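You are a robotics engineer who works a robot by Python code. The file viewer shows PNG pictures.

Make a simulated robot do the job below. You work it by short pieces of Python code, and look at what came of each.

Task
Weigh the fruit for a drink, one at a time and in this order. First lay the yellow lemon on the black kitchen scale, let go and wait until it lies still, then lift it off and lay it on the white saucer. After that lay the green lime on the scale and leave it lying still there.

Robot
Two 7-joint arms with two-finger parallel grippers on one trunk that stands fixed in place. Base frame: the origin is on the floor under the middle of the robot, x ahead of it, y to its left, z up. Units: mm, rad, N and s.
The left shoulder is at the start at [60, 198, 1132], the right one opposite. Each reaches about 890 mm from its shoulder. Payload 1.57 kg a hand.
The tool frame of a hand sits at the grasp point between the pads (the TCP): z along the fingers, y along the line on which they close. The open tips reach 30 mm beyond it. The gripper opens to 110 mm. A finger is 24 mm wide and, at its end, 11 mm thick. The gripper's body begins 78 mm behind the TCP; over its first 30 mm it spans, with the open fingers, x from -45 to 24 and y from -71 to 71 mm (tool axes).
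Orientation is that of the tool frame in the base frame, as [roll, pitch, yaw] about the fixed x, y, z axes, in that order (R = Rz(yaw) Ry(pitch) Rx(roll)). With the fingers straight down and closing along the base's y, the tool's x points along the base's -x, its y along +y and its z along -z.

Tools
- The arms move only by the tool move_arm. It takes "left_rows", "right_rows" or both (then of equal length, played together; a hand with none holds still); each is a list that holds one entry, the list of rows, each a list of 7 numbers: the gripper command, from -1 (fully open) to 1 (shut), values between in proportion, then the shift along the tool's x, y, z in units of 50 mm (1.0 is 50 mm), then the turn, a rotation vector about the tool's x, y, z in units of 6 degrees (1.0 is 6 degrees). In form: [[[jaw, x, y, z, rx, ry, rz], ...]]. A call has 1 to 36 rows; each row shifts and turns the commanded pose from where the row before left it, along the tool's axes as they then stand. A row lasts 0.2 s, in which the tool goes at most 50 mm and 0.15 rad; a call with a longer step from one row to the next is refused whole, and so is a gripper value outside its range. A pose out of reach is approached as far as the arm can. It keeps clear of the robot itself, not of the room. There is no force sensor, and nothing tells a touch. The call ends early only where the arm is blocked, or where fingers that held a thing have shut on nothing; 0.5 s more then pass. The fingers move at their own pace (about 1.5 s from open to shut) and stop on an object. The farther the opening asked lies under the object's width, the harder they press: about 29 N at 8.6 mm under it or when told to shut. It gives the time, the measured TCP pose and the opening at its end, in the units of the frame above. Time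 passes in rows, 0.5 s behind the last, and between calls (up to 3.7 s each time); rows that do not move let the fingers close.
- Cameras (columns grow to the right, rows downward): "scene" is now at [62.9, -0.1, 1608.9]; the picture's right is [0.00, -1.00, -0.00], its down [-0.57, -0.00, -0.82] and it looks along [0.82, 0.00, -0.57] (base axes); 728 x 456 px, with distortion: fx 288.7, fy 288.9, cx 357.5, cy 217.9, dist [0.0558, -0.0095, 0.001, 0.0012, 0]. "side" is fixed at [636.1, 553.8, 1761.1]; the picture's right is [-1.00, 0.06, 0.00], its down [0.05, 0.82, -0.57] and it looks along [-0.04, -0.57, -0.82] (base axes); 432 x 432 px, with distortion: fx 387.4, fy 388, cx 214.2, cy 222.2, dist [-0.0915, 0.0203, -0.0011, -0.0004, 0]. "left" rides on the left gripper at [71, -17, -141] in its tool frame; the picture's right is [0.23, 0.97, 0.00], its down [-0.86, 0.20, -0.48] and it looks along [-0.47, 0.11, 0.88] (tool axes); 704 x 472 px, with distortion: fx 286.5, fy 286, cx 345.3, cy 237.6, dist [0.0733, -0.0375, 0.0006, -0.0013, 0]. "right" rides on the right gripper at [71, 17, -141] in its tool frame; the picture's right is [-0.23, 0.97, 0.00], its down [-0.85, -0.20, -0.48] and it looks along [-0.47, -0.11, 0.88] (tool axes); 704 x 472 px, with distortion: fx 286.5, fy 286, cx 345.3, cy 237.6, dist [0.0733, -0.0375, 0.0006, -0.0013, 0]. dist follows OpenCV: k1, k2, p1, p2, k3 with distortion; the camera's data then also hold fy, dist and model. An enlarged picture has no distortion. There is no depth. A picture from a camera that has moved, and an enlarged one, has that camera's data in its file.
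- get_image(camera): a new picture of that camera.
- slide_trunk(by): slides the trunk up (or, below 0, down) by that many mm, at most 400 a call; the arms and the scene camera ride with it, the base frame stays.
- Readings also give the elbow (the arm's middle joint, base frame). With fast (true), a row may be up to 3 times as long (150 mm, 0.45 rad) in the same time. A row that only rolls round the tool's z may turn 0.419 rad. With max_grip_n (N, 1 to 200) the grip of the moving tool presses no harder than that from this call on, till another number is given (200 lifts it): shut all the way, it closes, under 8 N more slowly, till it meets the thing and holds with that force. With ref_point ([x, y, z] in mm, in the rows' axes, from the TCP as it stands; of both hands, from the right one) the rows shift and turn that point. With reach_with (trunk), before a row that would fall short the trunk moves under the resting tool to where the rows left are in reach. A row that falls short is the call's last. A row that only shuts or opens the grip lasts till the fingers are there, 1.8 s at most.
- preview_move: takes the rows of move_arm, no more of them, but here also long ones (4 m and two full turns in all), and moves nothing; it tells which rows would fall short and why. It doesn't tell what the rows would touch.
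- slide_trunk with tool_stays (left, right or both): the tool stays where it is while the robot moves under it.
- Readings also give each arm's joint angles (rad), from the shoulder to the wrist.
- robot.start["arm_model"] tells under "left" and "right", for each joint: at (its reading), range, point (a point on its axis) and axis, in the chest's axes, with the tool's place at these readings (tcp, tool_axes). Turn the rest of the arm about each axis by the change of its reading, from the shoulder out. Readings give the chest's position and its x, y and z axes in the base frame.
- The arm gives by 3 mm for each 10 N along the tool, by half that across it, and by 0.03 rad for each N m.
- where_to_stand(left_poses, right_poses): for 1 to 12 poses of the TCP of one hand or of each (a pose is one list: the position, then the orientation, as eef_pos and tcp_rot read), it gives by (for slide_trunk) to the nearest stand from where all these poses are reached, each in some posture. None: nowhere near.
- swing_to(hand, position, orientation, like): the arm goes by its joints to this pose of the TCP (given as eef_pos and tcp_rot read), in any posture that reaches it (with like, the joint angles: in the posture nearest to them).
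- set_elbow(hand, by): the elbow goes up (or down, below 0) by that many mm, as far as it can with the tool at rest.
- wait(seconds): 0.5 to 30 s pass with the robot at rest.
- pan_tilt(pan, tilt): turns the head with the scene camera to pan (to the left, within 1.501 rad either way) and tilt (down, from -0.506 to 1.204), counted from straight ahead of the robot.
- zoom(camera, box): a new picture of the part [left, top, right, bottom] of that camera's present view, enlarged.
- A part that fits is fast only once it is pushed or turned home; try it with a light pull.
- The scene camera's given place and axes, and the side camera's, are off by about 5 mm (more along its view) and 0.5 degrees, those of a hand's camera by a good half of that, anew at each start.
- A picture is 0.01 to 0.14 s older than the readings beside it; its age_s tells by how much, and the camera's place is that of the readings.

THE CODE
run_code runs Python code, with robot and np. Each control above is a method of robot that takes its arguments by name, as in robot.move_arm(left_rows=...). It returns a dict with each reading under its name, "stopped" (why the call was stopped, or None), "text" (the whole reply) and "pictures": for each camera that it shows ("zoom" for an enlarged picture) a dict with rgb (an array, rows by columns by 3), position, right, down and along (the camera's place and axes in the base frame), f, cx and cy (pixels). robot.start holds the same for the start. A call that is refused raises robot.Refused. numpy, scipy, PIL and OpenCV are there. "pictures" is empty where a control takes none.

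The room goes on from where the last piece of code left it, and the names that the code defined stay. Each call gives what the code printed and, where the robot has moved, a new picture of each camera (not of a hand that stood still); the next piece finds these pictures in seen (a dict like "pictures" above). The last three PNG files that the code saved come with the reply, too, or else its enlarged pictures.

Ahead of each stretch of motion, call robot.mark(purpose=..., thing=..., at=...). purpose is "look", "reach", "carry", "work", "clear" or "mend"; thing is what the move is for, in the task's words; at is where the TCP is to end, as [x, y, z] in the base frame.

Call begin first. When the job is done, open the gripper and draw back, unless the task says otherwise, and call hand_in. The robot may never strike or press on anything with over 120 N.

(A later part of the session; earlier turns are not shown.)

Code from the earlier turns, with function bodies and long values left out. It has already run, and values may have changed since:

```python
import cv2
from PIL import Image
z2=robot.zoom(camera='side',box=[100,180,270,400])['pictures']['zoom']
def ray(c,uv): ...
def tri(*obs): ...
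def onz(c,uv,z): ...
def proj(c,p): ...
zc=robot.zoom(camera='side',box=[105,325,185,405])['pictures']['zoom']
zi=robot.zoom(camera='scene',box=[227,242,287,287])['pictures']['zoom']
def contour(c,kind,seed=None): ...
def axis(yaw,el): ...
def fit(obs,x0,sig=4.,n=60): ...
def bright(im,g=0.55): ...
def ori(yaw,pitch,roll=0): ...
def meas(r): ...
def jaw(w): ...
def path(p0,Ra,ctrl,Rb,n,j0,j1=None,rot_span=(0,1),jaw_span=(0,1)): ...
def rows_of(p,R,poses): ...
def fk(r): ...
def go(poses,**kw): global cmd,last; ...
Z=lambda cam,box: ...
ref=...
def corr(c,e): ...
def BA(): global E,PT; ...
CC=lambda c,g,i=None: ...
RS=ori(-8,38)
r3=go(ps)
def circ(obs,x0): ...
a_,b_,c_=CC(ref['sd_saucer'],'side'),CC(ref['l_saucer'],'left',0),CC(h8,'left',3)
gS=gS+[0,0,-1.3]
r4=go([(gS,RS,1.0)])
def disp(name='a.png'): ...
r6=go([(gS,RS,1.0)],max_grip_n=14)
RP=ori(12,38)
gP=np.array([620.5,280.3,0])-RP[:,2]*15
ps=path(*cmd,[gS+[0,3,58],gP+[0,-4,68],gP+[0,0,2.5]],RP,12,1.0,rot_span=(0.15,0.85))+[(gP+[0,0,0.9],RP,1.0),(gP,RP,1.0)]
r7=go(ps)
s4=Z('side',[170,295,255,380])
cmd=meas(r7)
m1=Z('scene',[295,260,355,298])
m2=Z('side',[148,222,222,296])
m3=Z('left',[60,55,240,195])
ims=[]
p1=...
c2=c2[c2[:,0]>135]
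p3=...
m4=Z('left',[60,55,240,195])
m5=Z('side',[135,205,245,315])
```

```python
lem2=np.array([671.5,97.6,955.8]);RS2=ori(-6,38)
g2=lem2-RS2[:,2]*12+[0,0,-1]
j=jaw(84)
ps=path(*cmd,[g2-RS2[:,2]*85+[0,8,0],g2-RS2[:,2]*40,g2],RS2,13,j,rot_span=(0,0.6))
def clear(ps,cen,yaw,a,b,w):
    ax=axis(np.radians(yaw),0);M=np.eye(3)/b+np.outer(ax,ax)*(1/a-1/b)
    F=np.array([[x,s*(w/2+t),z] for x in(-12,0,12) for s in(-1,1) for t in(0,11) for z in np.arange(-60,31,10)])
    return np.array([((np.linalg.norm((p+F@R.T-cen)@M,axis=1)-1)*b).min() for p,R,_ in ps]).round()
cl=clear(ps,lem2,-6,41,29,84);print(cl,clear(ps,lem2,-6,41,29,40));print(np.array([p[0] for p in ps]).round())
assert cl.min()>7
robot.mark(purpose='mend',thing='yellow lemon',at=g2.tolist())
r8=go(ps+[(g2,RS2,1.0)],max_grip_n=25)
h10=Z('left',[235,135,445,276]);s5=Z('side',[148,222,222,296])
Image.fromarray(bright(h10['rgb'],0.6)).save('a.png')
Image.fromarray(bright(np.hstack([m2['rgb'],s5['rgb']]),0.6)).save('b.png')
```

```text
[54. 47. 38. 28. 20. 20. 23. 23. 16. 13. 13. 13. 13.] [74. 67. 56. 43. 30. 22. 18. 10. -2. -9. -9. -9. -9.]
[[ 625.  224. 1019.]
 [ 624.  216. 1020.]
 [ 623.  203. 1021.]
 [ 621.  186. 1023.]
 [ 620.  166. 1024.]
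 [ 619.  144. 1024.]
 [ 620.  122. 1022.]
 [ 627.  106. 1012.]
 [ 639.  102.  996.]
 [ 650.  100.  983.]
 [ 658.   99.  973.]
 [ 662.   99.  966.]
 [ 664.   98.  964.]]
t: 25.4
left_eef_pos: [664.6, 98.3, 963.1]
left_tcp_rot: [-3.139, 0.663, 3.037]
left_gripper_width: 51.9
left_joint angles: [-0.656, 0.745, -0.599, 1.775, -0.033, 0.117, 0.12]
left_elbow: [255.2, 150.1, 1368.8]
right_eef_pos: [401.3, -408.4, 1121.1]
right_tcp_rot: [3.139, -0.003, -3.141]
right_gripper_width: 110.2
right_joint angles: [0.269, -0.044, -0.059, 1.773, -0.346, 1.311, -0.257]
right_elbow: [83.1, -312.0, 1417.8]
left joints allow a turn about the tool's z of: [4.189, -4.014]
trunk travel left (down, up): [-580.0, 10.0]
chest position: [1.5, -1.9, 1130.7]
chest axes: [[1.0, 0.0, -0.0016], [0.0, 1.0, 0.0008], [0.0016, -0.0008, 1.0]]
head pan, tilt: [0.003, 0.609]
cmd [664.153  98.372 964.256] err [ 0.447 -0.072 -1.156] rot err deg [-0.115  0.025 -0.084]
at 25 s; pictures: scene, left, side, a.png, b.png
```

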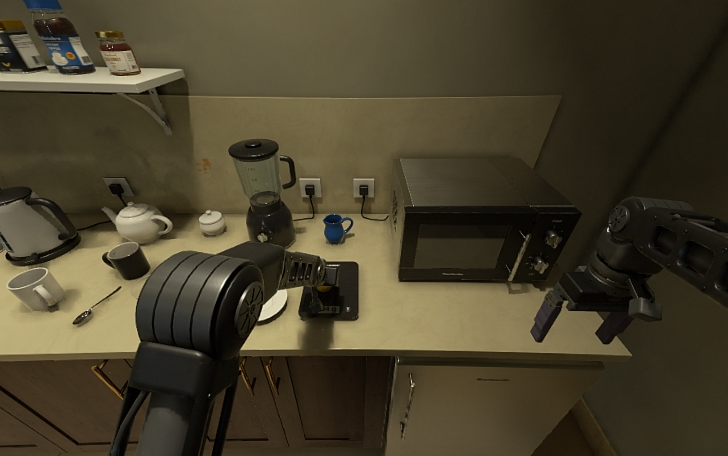

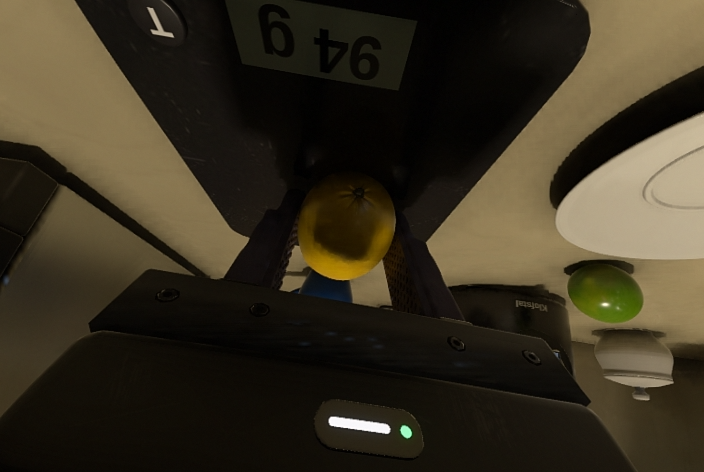

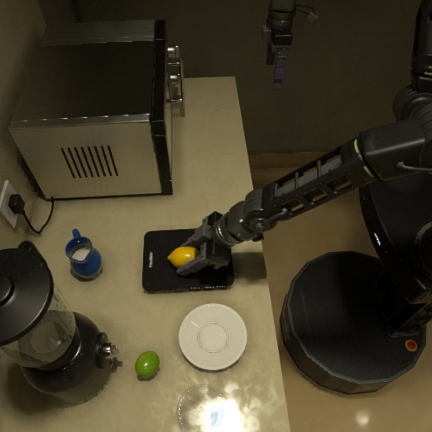

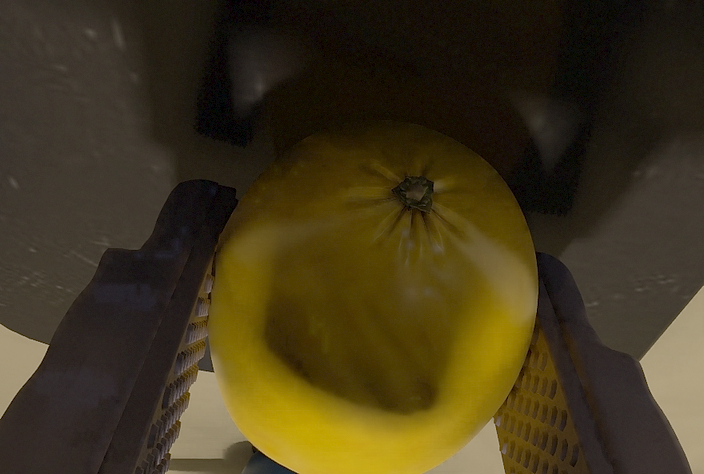

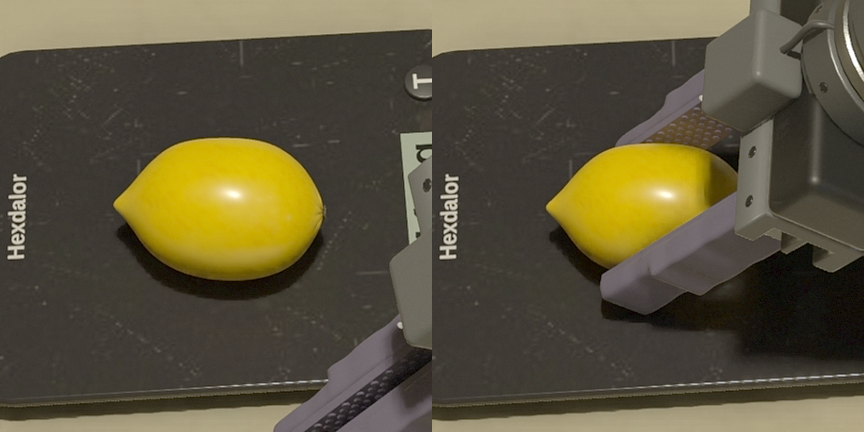

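```python
gP=np.array([620.0,280.3,0])-RP[:,2]*12;gP[2]=g2[2]-(928.2-916.5)-0.4
robot.mark(purpose='carry',thing='yellow lemon',at=gP.tolist())
ps=path(*cmd,[g2+[0,0,42],gP+[0,-2,54],gP+[0,0,2.5]],RP,14,1.0,rot_span=(0.15,0.85))+[(gP+[0,0,0.9],RP,1.0),(gP,RP,1.0)]
r9=go(ps)
if r9['stopped']: cmd=meas(r9)
print(fk(r8)[0]-g2,fk(r9)[0]-gP)
h11=Z('left',[235,135,445,276]);s4=Z('side',[170,295,255,380])
Image.fromarray(bright(h11['rgb'],0.6)).save('a.png')
Image.fromarray(bright(np.hstack([ref['sd_saucer']['rgb'],s4['rgb']]),0.7)).save('b.png')
```

```text
t: 29.4
left_eef_pos: [614.0, 278.1, 950.9]
left_tcp_rot: [-3.141, 0.661, -2.931]
left_gripper_width: 51.8
left_joint angles: [-0.576, 0.593, -0.803, 1.998, -0.056, 0.002, 0.168]
left_elbow: [237.2, 204.0, 1387.0]
right_eef_pos: [401.3, -408.0, 1121.3]
right_tcp_rot: [3.141, -0.003, -3.141]
right_gripper_width: 110.2
right_joint angles: [0.269, -0.044, -0.059, 1.773, -0.346, 1.311, -0.257]
right_elbow: [83.1, -312.0, 1417.8]
left joints allow a turn about the tool's z of: [4.887, -4.538]
trunk travel left (down, up): [-580.0, 10.0]
chest position: [1.4, -1.5, 1130.8]
chest axes: [[1.0, 0.0, -0.0015], [0.0, 1.0, 0.0004], [0.0015, -0.0004, 1.0]]
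head pan, tilt: [0.003, 0.609]
cmd [612.774 278.764 952.156] err [ 1.226 -0.664 -1.256] rot err deg [-0.053  0.119  0.045]
[-0.442  0.056 -0.583] [-0.722 -1.433  0.225]
at 29 s; pictures: scene, left, side, a.png, b.png
```

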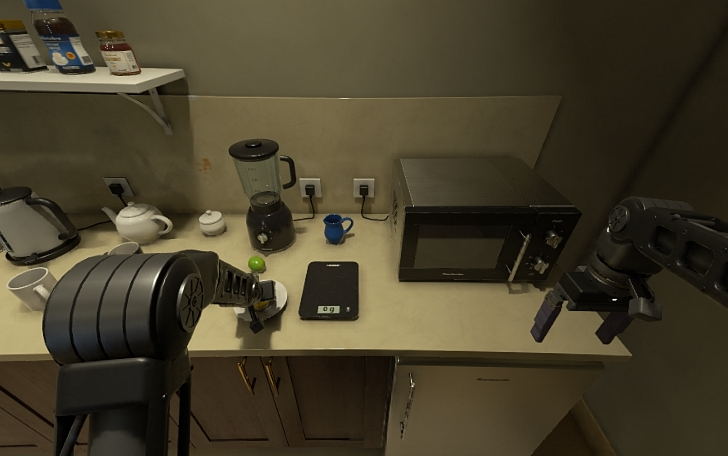

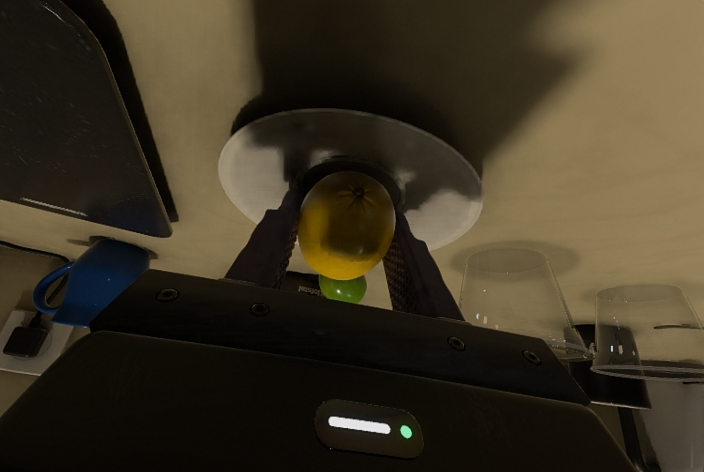

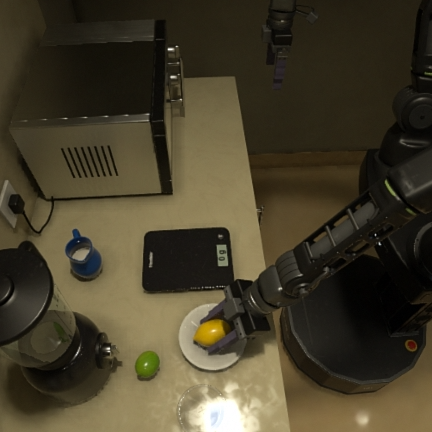

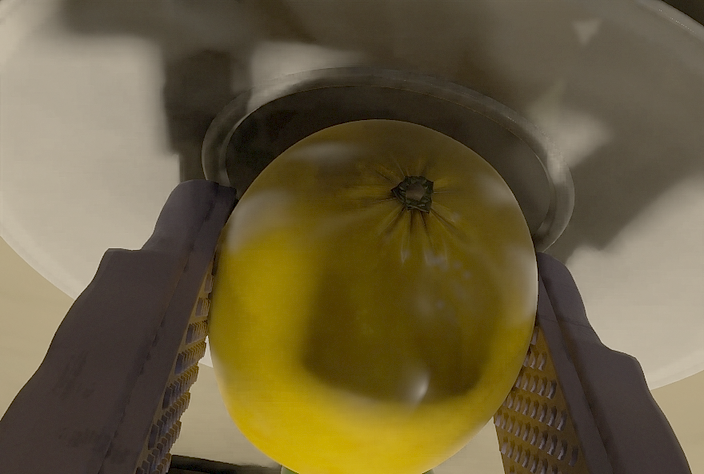

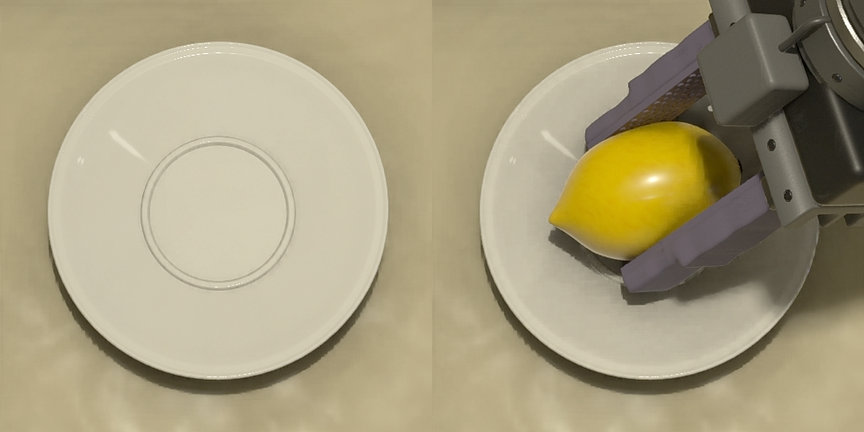

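```python
hc=CC(h11,'left')
circ([(a_,[(141,213),(296,213),(218,136),(218,290)]),(b_,[(248,238),(454,240),(350,152),(352,327)]),(hc,[(202,157),(230,102),(350,67),(480,93),(555,148),(574,200),(545,250)])],[620,280,915,34])
print('blender base',[onz(CC(zc,'side'),uv,925) for uv in [(56,200),(40,265),(10,320)]])
lime=np.array([760.5,333.7,933.6]);RG=ori(56,38)
gL=lime-RG[:,2]*14.5;preL=gL-RG[:,2]*70
jo=jaw(68)
ps=path(*cmd,[gP-RP[:,2]*20+[0,0,40],gP+[25,-8,88],preL-RG[:,2]*35,preL],RG,14,jo,jaw(76),rot_span=(0.25,0.95),jaw_span=(0.08,0.3))
rw=np.array(rows_of(*cmd,ps));print(np.linalg.norm(rw[:,1:4],axis=1),np.linalg.norm(rw[:,4:],axis=1))
print(np.array([p[0] for p in ps]).round());print(clear(ps,gP+RP[:,2]*11,12,44,28.5,68))
print(robot.preview_move(left_rows=[rows_of(*cmd,ps+[(gL,RG,0)])])['text'])
```

```text
[620.5 280.2 915.9  34.7] 0.36
blender base [array([834.3, 325.4, 925. ]), array([838.6, 350.5, 925. ]), array([848.6, 370.6, 925. ])]
[0.052 0.153 0.246 0.327 0.39  0.427 0.456 0.459 0.436 0.39  0.326 0.246
 0.153 0.052] [0.    0.    0.    0.    0.346 1.107 1.166 1.166 1.107 0.993 0.829 0.619
 0.    0.   ]
[[ 612.  279.  955.]
 [ 611.  278.  962.]
 [ 609.  278.  974.]
 [ 608.  277.  991.]
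 [ 611.  275. 1010.]
 [ 623.  273. 1027.]
 [ 645.  272. 1035.]
 [ 668.  272. 1035.]
 [ 689.  272. 1032.]
 [ 707.  275. 1025.]
 [ 720.  280. 1016.]
 [ 727.  286. 1008.]
 [ 730.  289. 1002.]
 [ 731.  291. 1000.]]
[ 6.  6.  5.  8. 19. 31. 37. 40. 41. 41. 39. 38. 38. 38.]
every row is in reach
at 29 s; pictures: scene, side
```

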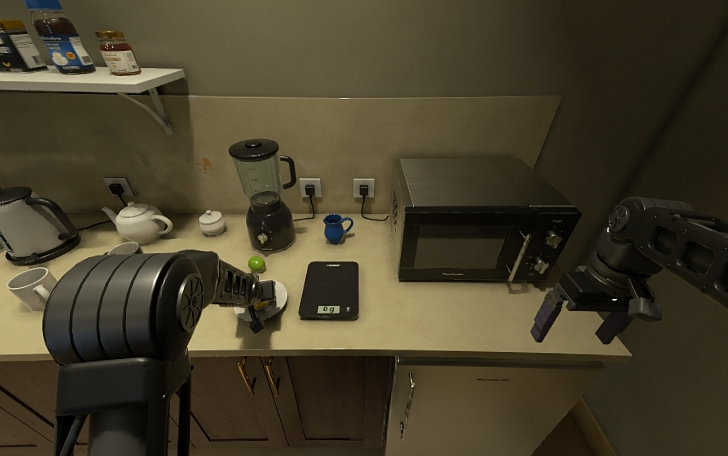

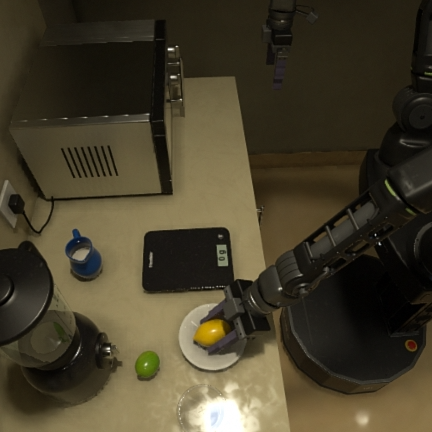

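```python
robot.mark(purpose='clear',thing='yellow lemon',at=gP.tolist())
r10=go([(gP,RP,jo)])
_=disp('a.png');s4=Z('side',[170,295,255,380])
Image.fromarray(bright(np.hstack([ref['sd_saucer']['rgb'],s4['rgb']]),0.7)).save('b.png')
```

```text
t: 30.2
left_eef_pos: [614.1, 277.2, 952.9]
left_tcp_rot: [-3.142, 0.663, -2.931]
left_gripper_width: 67.7
left_joint angles: [-0.579, 0.595, -0.806, 2.002, -0.054, -0.005, 0.169]
left_elbow: [236.2, 204.0, 1387.9]
right_eef_pos: [401.2, -408.0, 1121.3]
right_tcp_rot: [3.141, -0.003, -3.141]
right_gripper_width: 110.2
right_joint angles: [0.269, -0.044, -0.059, 1.773, -0.346, 1.311, -0.257]
right_elbow: [83.1, -312.0, 1417.8]
left joints allow a turn about the tool's z of: [4.887, -4.538]
trunk travel left (down, up): [-580.0, 10.0]
chest position: [1.3, -1.5, 1130.8]
chest axes: [[1.0, 0.0, -0.0014], [0.0, 1.0, 0.0005], [0.0014, -0.0005, 1.0]]
head pan, tilt: [0.003, 0.609]
cmd [612.774 278.764 952.156] err [ 1.326 -1.564  0.744] rot err deg [0.015 0.016 0.08 ]
at 30 s; pictures: scene, left, side, a.png, b.png
```

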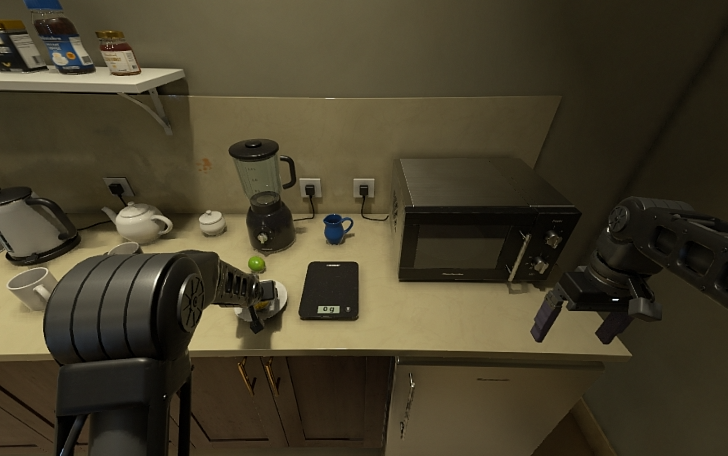

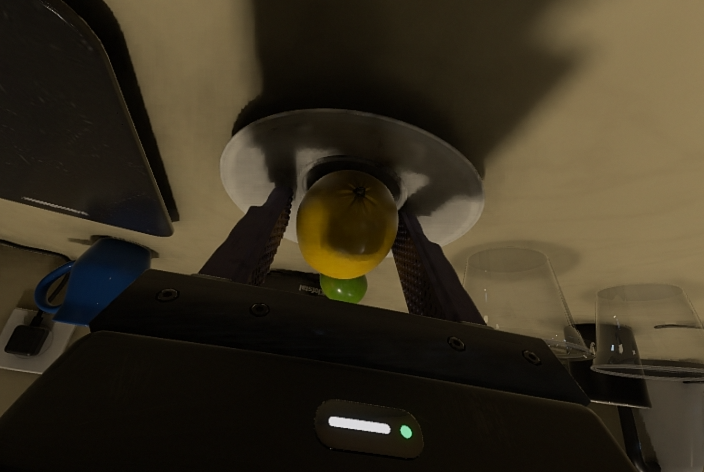

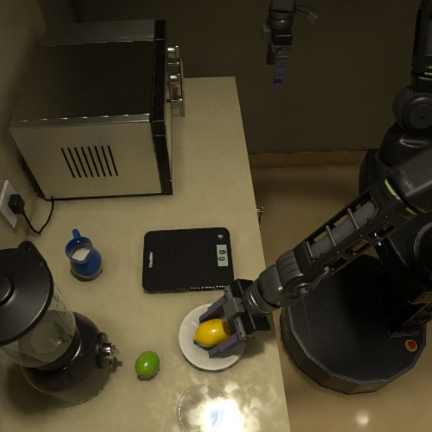

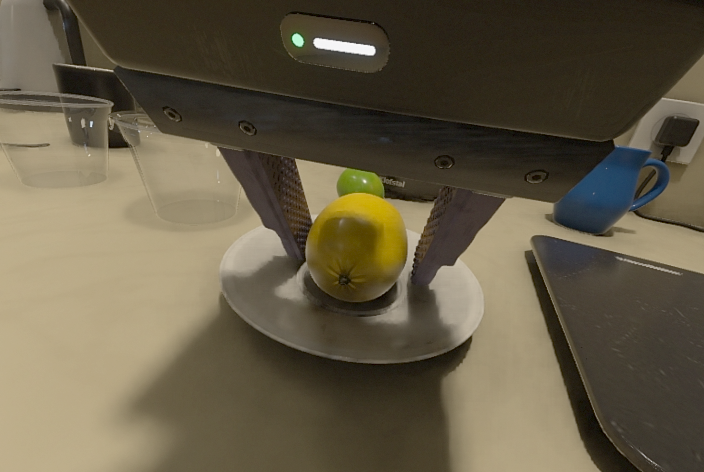

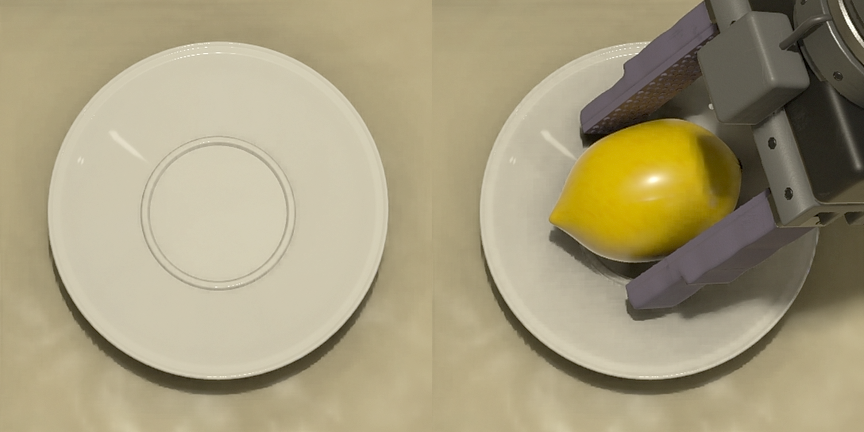

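```python
ps=path(*cmd,[gP-RP[:,2]*20+[0,0,40],gP+[25,-8,88],preL-RG[:,2]*35,preL],RG,15,jo,jaw(72),rot_span=(0.25,0.97),jaw_span=(0.1,0.12))
robot.mark(purpose='reach',thing='green lime',at=gL.tolist())
r11=go(ps)
if r11['stopped']: cmd=meas(r11)
h12=Z('left',[235,115,445,256]);s6=Z('side',[90,290,230,430])
Image.fromarray(bright(h12['rgb'],0.6)).save('a.png')
Image.fromarray(bright(s6['rgb'],0.7)).resize((864,864)).save('b.png')
```

```text
t: 33.6
left_eef_pos: [732.0, 289.5, 999.1]
left_tcp_rot: [-3.141, 0.663, -2.159]
left_gripper_width: 71.4
left_joint angles: [-0.604, 1.255, -1.196, 1.072, 0.218, 0.831, 0.967]
left_elbow: [321.9, 94.0, 1257.7]
right_eef_pos: [401.2, -408.4, 1121.2]
right_tcp_rot: [3.139, -0.003, -3.141]
right_gripper_width: 110.2
right_joint angles: [0.269, -0.045, -0.059, 1.775, -0.346, 1.311, -0.257]
right_elbow: [83.1, -312.0, 1417.8]
left joints allow a turn about the tool's z of: [4.538, -2.269]
trunk travel left (down, up): [-580.0, 10.0]
chest position: [1.8, -1.9, 1130.8]
chest axes: [[1.0, 0.0, -0.0019], [0.0, 1.0, 0.0008], [0.0019, -0.0008, 1.0]]
head pan, tilt: [0.003, 0.609]
cmd [ 731.409  290.571 1000.187] err [ 0.591 -1.071 -1.087] rot err deg [-0.026 -0.015  0.278]
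at 34 s; pictures: scene, left, side, a.png, b.png
```

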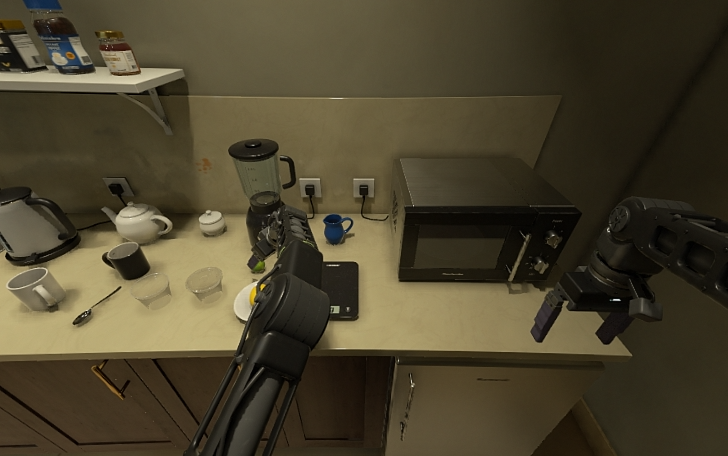

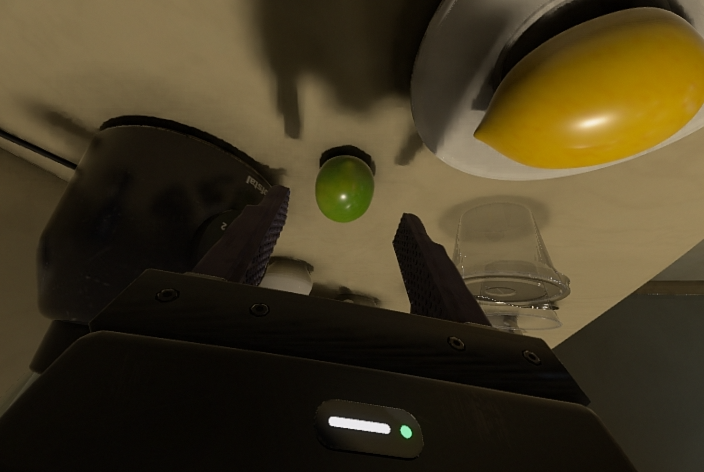

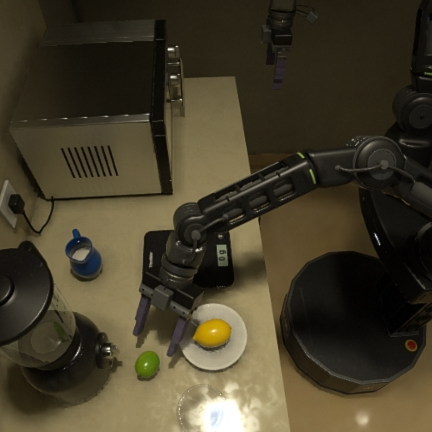

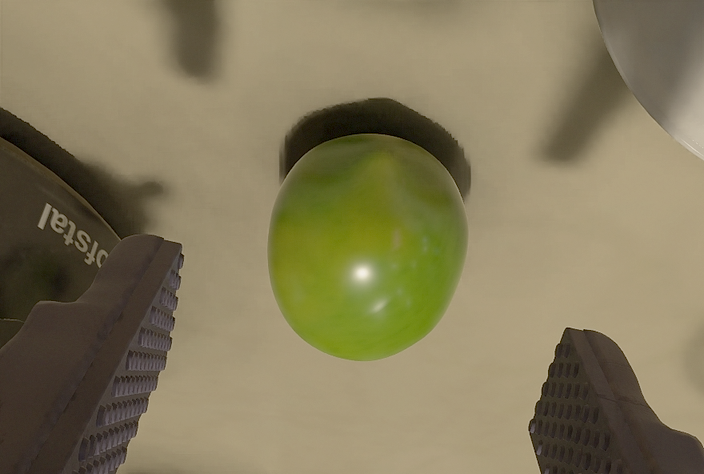

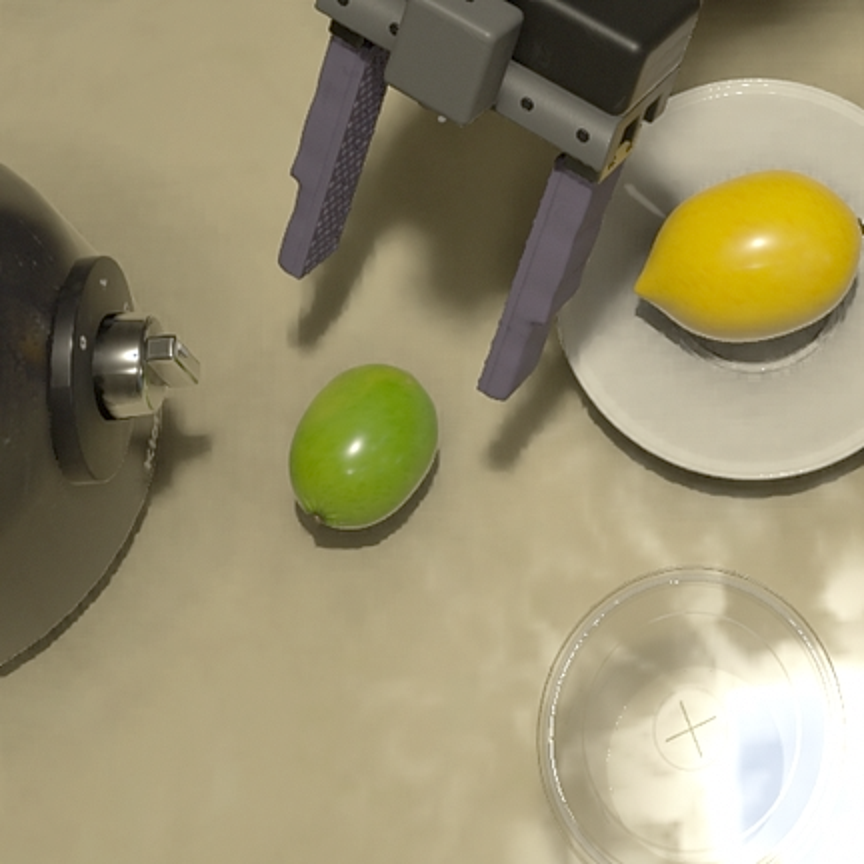

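```python
lp=np.array([(370,133),(320,145),(284,182),(268,240),(275,295),(305,342),(360,360),(410,346),(448,300),(467,235),(456,183),(420,147)],float)
xg=fit([(CC(zi,'scene'),contour(zi,'lime')),(CC(zc,'side'),contour(zc,'lime')),(CC(h12,'left'),lp)],[763,337,932,1.0,0,29,23],sig=1,n=12)
lime=xg[:3]-0.7*xg[13:16];print(lime)
assert np.linalg.norm(lime-[760.5,333.7,933.6])<4
lime[2]=933.6
gL=lime-RG[:,2]*14.5
robot.mark(purpose='reach',thing='green lime',at=gL.tolist())
r12=go(path(*cmd,[gL],RG,7,jaw(72))+[(gL,RG,1.0)],max_grip_n=22)
if r12['stopped']: cmd=meas(r12)
h13=Z('left',[235,135,445,276]);s7=Z('side',[90,290,230,430])
Image.fromarray(bright(h13['rgb'],0.6)).save('a.png')
Image.fromarray(bright(np.hstack([s6['rgb'],s7['rgb']]),0.7)).save('b.png')
```

```text
centre [761.  334.1 933.8] yaw,el [58.7 19.6] a,b [28.6 23.5] offs [-0.   0.3  0.3 -0.8 -0.5  0.   0.9  0.2 -0.3] rms 0.46
[760.412 333.996 933.986]
t: 37.0
left_eef_pos: [756.0, 325.9, 944.9]
left_tcp_rot: [-3.139, 0.669, -2.159]
left_gripper_width: 43.6
left_joint angles: [-0.426, 1.354, -1.15, 0.906, 0.23, 0.796, 0.976]
left_elbow: [350.6, 123.1, 1212.3]
right_eef_pos: [401.3, -408.2, 1121.3]
right_tcp_rot: [3.141, -0.003, -3.141]
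right_gripper_width: 110.2
right_joint angles: [0.269, -0.045, -0.059, 1.775, -0.346, 1.311, -0.257]
right_elbow: [83.1, -312.0, 1417.8]
left joints allow a turn about the tool's z of: [4.363, -2.269]
trunk travel left (down, up): [-580.0, 10.0]
chest position: [3.3, -1.0, 1131.3]
chest axes: [[1.0, 0.0, -0.002], [0.0, 1.0, 0.0006], [0.002, -0.0006, 1.0]]
head pan, tilt: [0.003, 0.609]
cmd [755.42  326.595 945.026] err [ 0.58  -0.695 -0.126] rot err deg [ 0.21  -0.281  0.207]
at 37 s; pictures: scene, left, side, a.png, b.png
```

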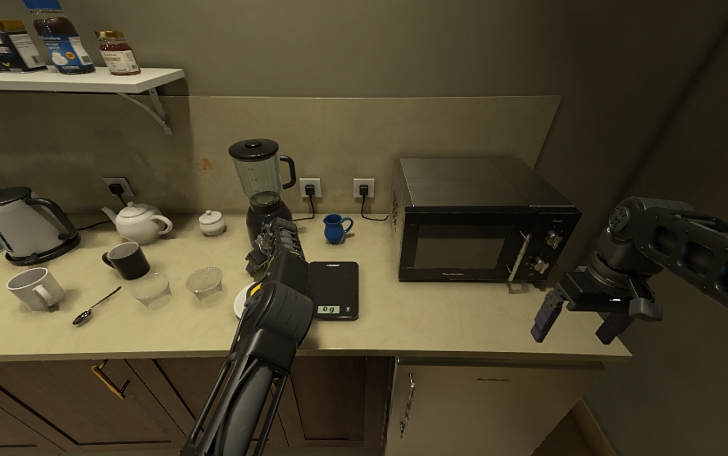

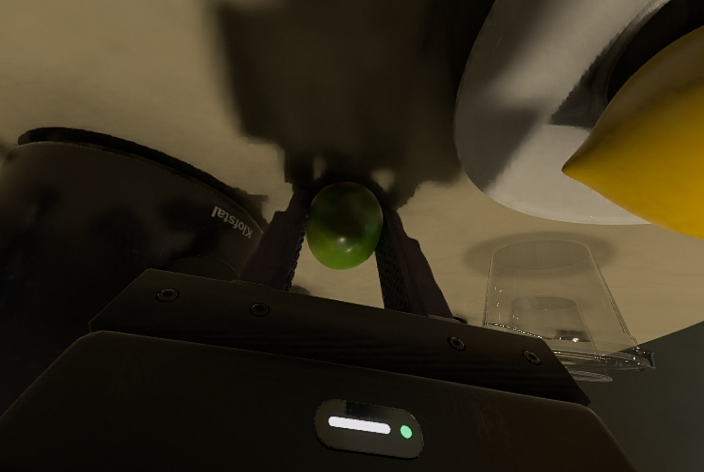

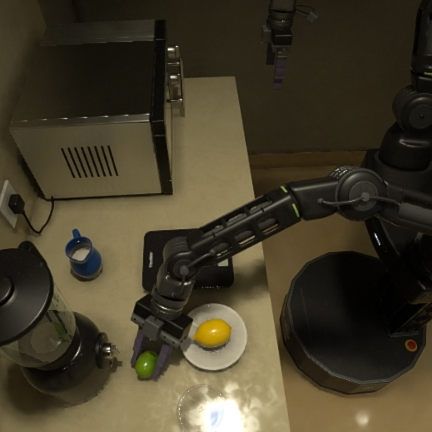

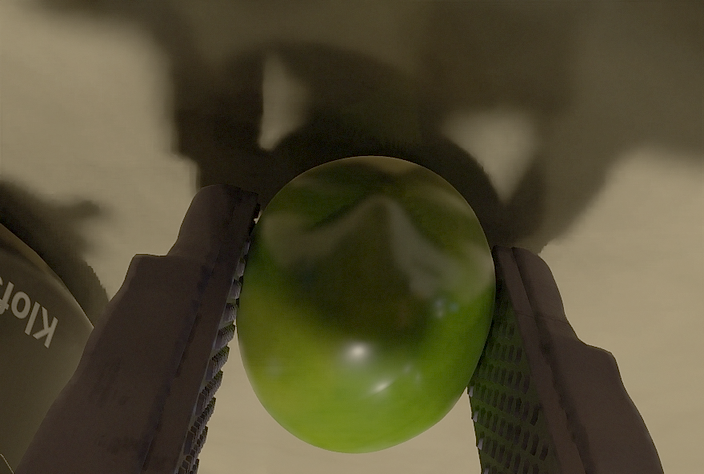

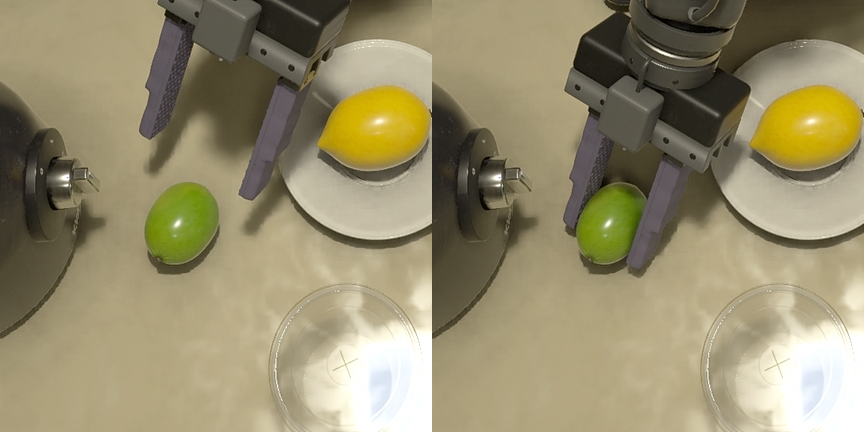

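```python
RF=ori(22,38)
gF=np.array([680.,81,0])-RF[:,2]*14.5;gF[2]=gL[2]+17.5
robot.mark(purpose='carry',thing='green lime',at=gF.tolist())
ps=path(*cmd,[gL+[-6,-10,62],gF+[5,12,52],gF+[0,0,2.5]],RF,15,1.0,rot_span=(0.15,0.88))+[(gF+[0,0,0.9],RF,1.0),(gF,RF,1.0)]
r13=go(ps)
if r13['stopped']: cmd=meas(r13)
_=disp('a.png');s8=Z('side',[135,205,245,315]);h14=Z('left',[235,135,445,276])
Image.fromarray(bright(s8['rgb'],0.6)).resize((864,864)).save('b.png');Image.fromarray(bright(h14['rgb'],0.6)).save('c.png')
```

```text
t: 40.9
left_eef_pos: [672.0, 75.5, 963.4]
left_tcp_rot: [3.141, 0.667, -2.757]
left_gripper_width: 43.6
left_joint angles: [-1.026, 1.141, -1.004, 1.583, 0.173, 0.387, 0.71]
left_elbow: [235.1, 20.6, 1312.4]
right_eef_pos: [401.3, -409.4, 1121.8]
right_tcp_rot: [3.139, -0.003, -3.141]
right_gripper_width: 110.2
right_joint angles: [0.269, -0.044, -0.059, 1.775, -0.346, 1.309, -0.255]
right_elbow: [81.4, -309.8, 1418.9]
left joints allow a turn about the tool's z of: [4.538, -2.967]
trunk travel left (down, up): [-580.0, 10.0]
chest position: [1.2, -1.0, 1132.0]
chest axes: [[1.0, -0.0001, -0.0014], [0.0001, 1.0, 0.0013], [0.0014, -0.0013, 1.0]]
head pan, tilt: [0.003, 0.609]
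cmd [671.723  77.656 962.526] err [ 0.277 -2.156  0.874] rot err deg [ 0.106 -0.19   0.056]
at 41 s; pictures: scene, left, side, a.png, b.png, c.png
```

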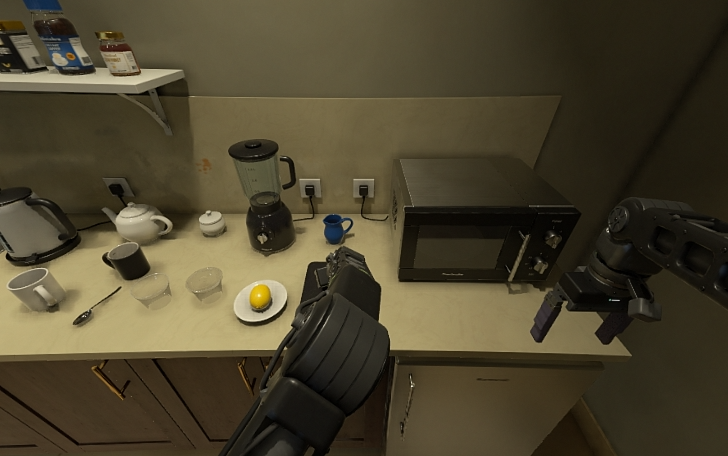

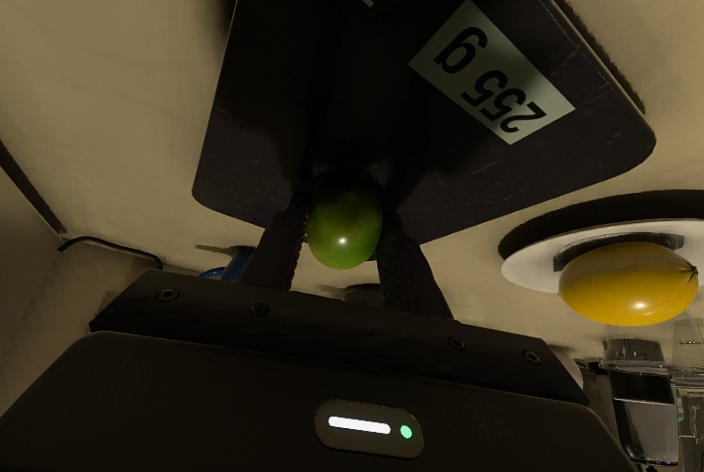

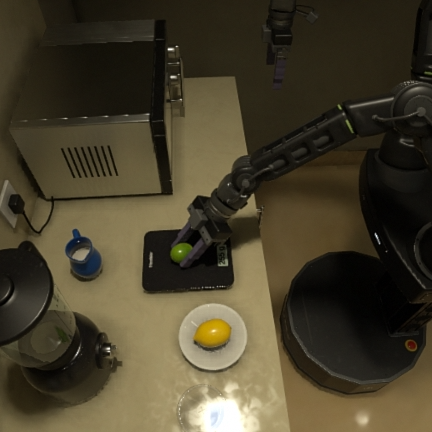

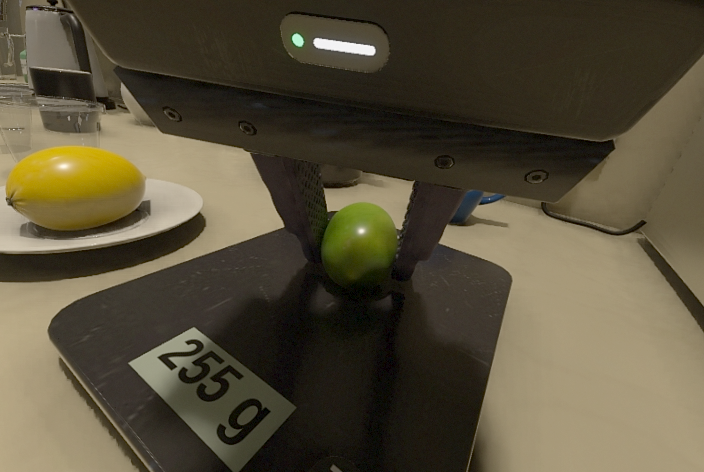

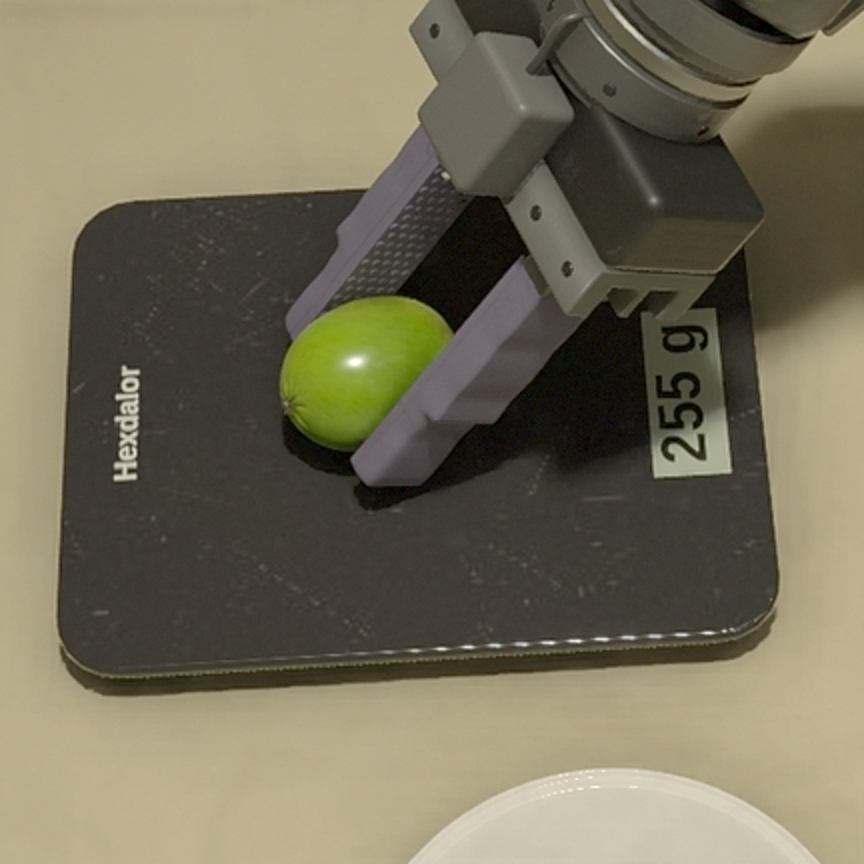

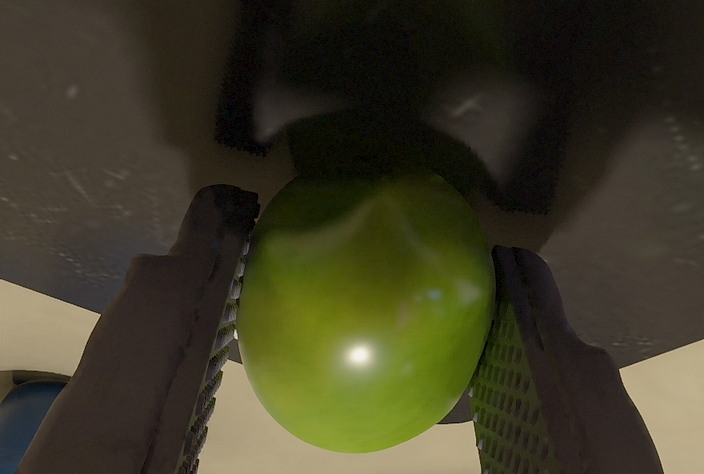

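```python
robot.mark(purpose='clear',thing='green lime',at=gF.tolist())
r14=go([(gF,RF,jaw(76))])
i5=disp('a.png');s9=Z('side',[135,205,245,315])
Image.fromarray(bright(np.hstack([s8['rgb'],s9['rgb']]),0.6)).save('b.png')
```

```text
t: 41.8
left_eef_pos: [671.3, 77.3, 961.6]
left_tcp_rot: [3.137, 0.665, -2.758]
left_gripper_width: 75.5
left_joint angles: [-1.026, 1.143, -1.004, 1.581, 0.171, 0.389, 0.712]
left_elbow: [233.1, 18.8, 1317.1]
right_eef_pos: [401.5, -409.3, 1121.8]
right_tcp_rot: [3.139, -0.003, -3.141]
right_gripper_width: 110.2
right_joint angles: [0.269, -0.044, -0.059, 1.775, -0.346, 1.309, -0.255]
right_elbow: [81.4, -309.8, 1418.9]
left joints allow a turn about the tool's z of: [4.538, -2.967]
trunk travel left (down, up): [-580.0, 10.0]
chest position: [1.4, -1.0, 1132.0]
chest axes: [[1.0, 0.0, -0.0016], [0.0, 1.0, 0.0012], [0.0016, -0.0012, 1.0]]
head pan, tilt: [0.003, 0.609]
cmd [671.723  77.656 962.526] err [-0.423 -0.356 -0.926] rot err deg [ 0.23  -0.017  0.14 ]
at 42 s; pictures: scene, left, side, a.png, b.png
```

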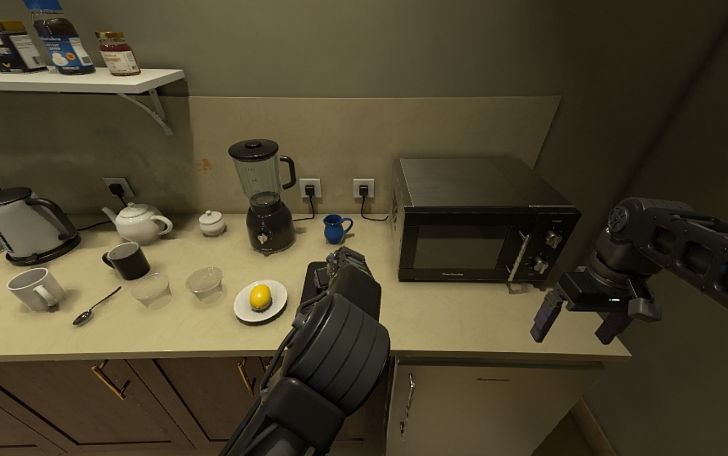

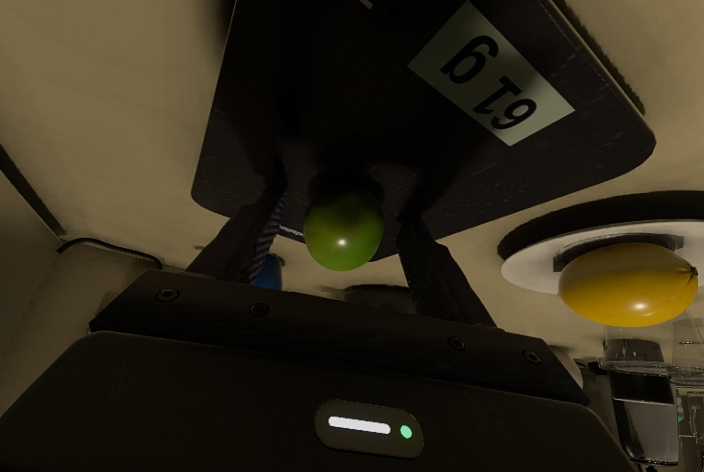

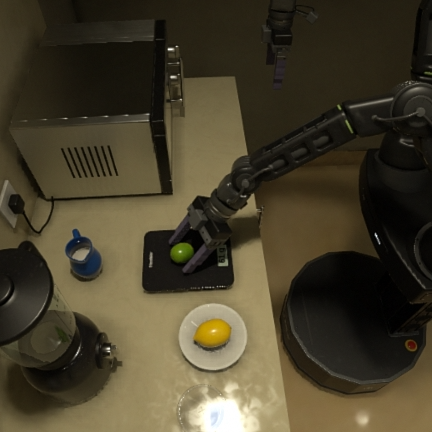

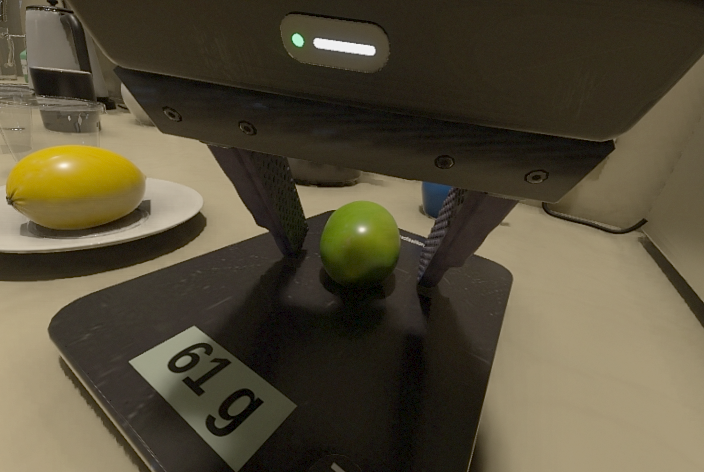

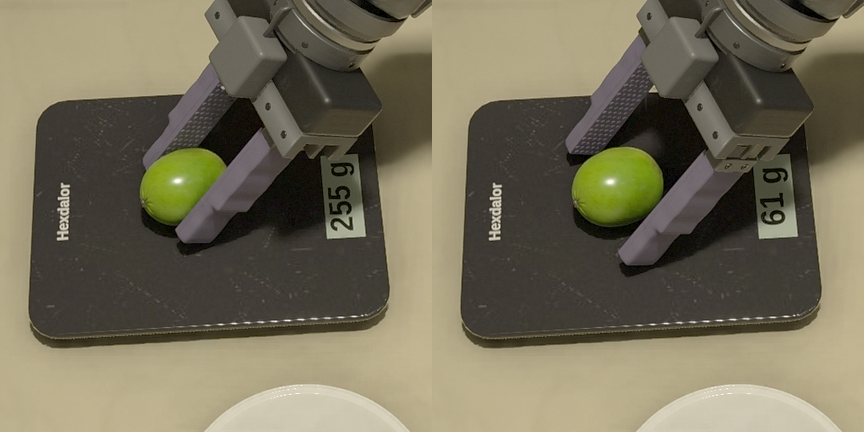

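```python
end=np.array([580.,120,1130]);RE=ori(10,28)
ps=path(*cmd,[gF-RF[:,2]*80+[0,0,20],end],RE,10,-1,rot_span=(0.3,1))
pv=robot.preview_move(left_rows=[rows_of(*cmd,ps)])['text'];print(pv)
assert 'every row' in pv
robot.mark(purpose='clear',thing='green lime',at=end.tolist())
r15=go(ps)
e1=Z('side',[135,205,245,315]);e2=Z('side',[100,180,270,400])
Image.fromarray(bright(np.vstack([np.hstack([s9['rgb'],e1['rgb']]),np.hstack([z2['rgb'],e2['rgb']])]),0.7)).save('b.png')
```

```text
every row is in reach
t: 44.3
left_eef_pos: [581.2, 118.2, 1129.1]
left_tcp_rot: [3.136, 0.493, -2.97]
left_gripper_width: 109.3
left_joint angles: [-1.292, 0.569, -1.187, 1.742, 0.009, 0.757, 0.358]
left_elbow: [141.3, 132.8, 1426.7]
right_eef_pos: [401.5, -409.2, 1121.8]
right_tcp_rot: [3.139, -0.003, -3.141]
right_gripper_width: 110.2
right_joint angles: [0.269, -0.042, -0.059, 1.772, -0.346, 1.311, -0.255]
right_elbow: [82.1, -314.1, 1416.9]
left joints allow a turn about the tool's z of: [3.84, -3.316]
trunk travel left (down, up): [-580.0, 10.0]
chest position: [0.8, -0.7, 1131.6]
chest axes: [[1.0, 0.0, -0.0013], [0.0, 1.0, 0.0009], [0.0013, -0.0009, 1.0]]
head pan, tilt: [0.003, 0.609]
cmd [ 580.  120. 1130.] err [ 1.2 -1.8 -0.9] rot err deg [ 0.321 -0.194 -0.017]
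at 44 s; pictures: scene, left, side, b.png
```

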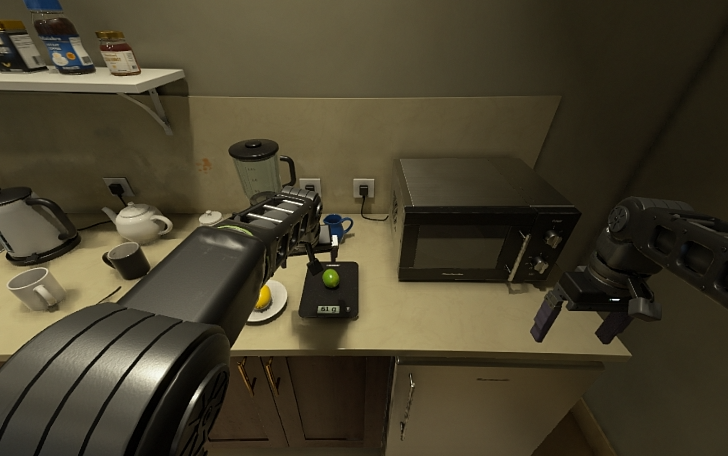

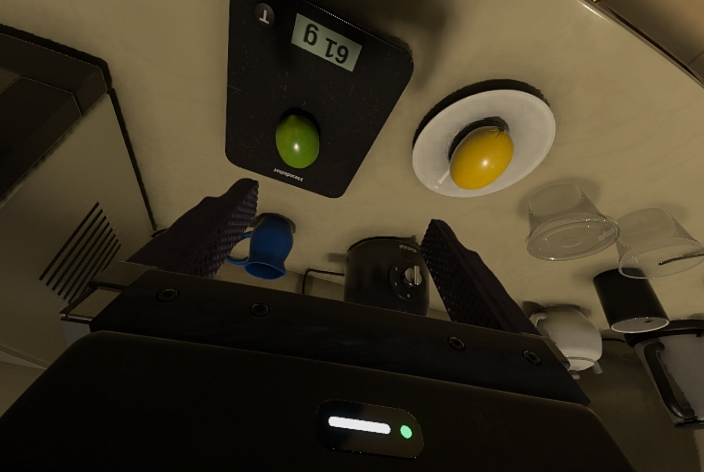

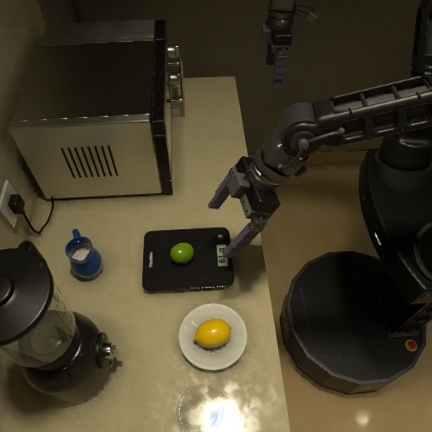

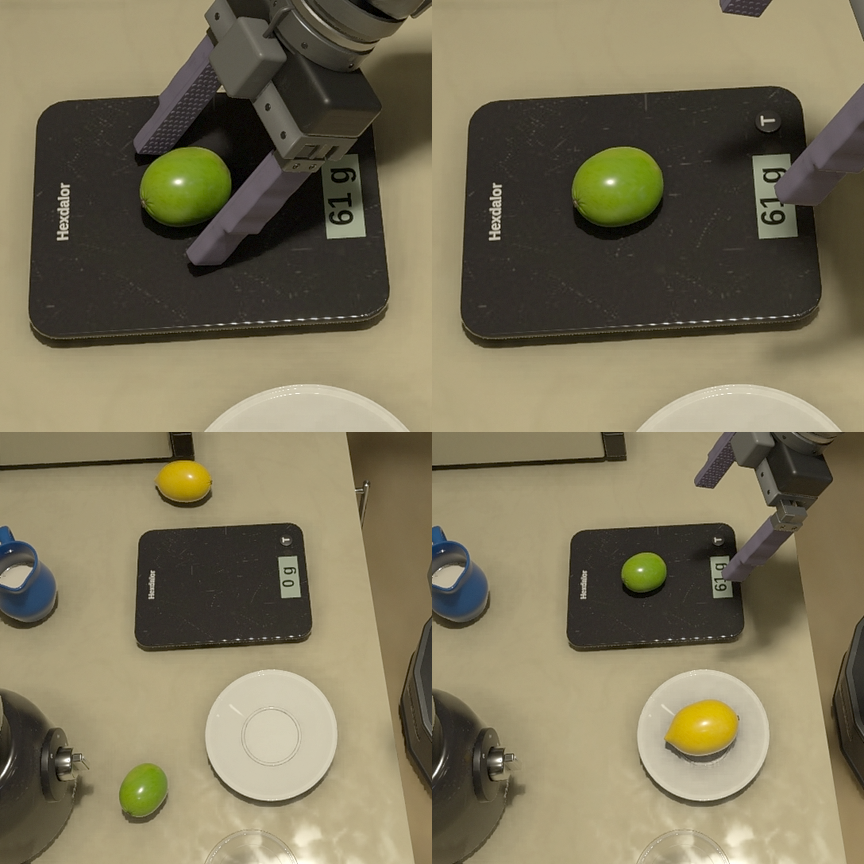

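Request:
hand_in()

```text
Handed in.
```

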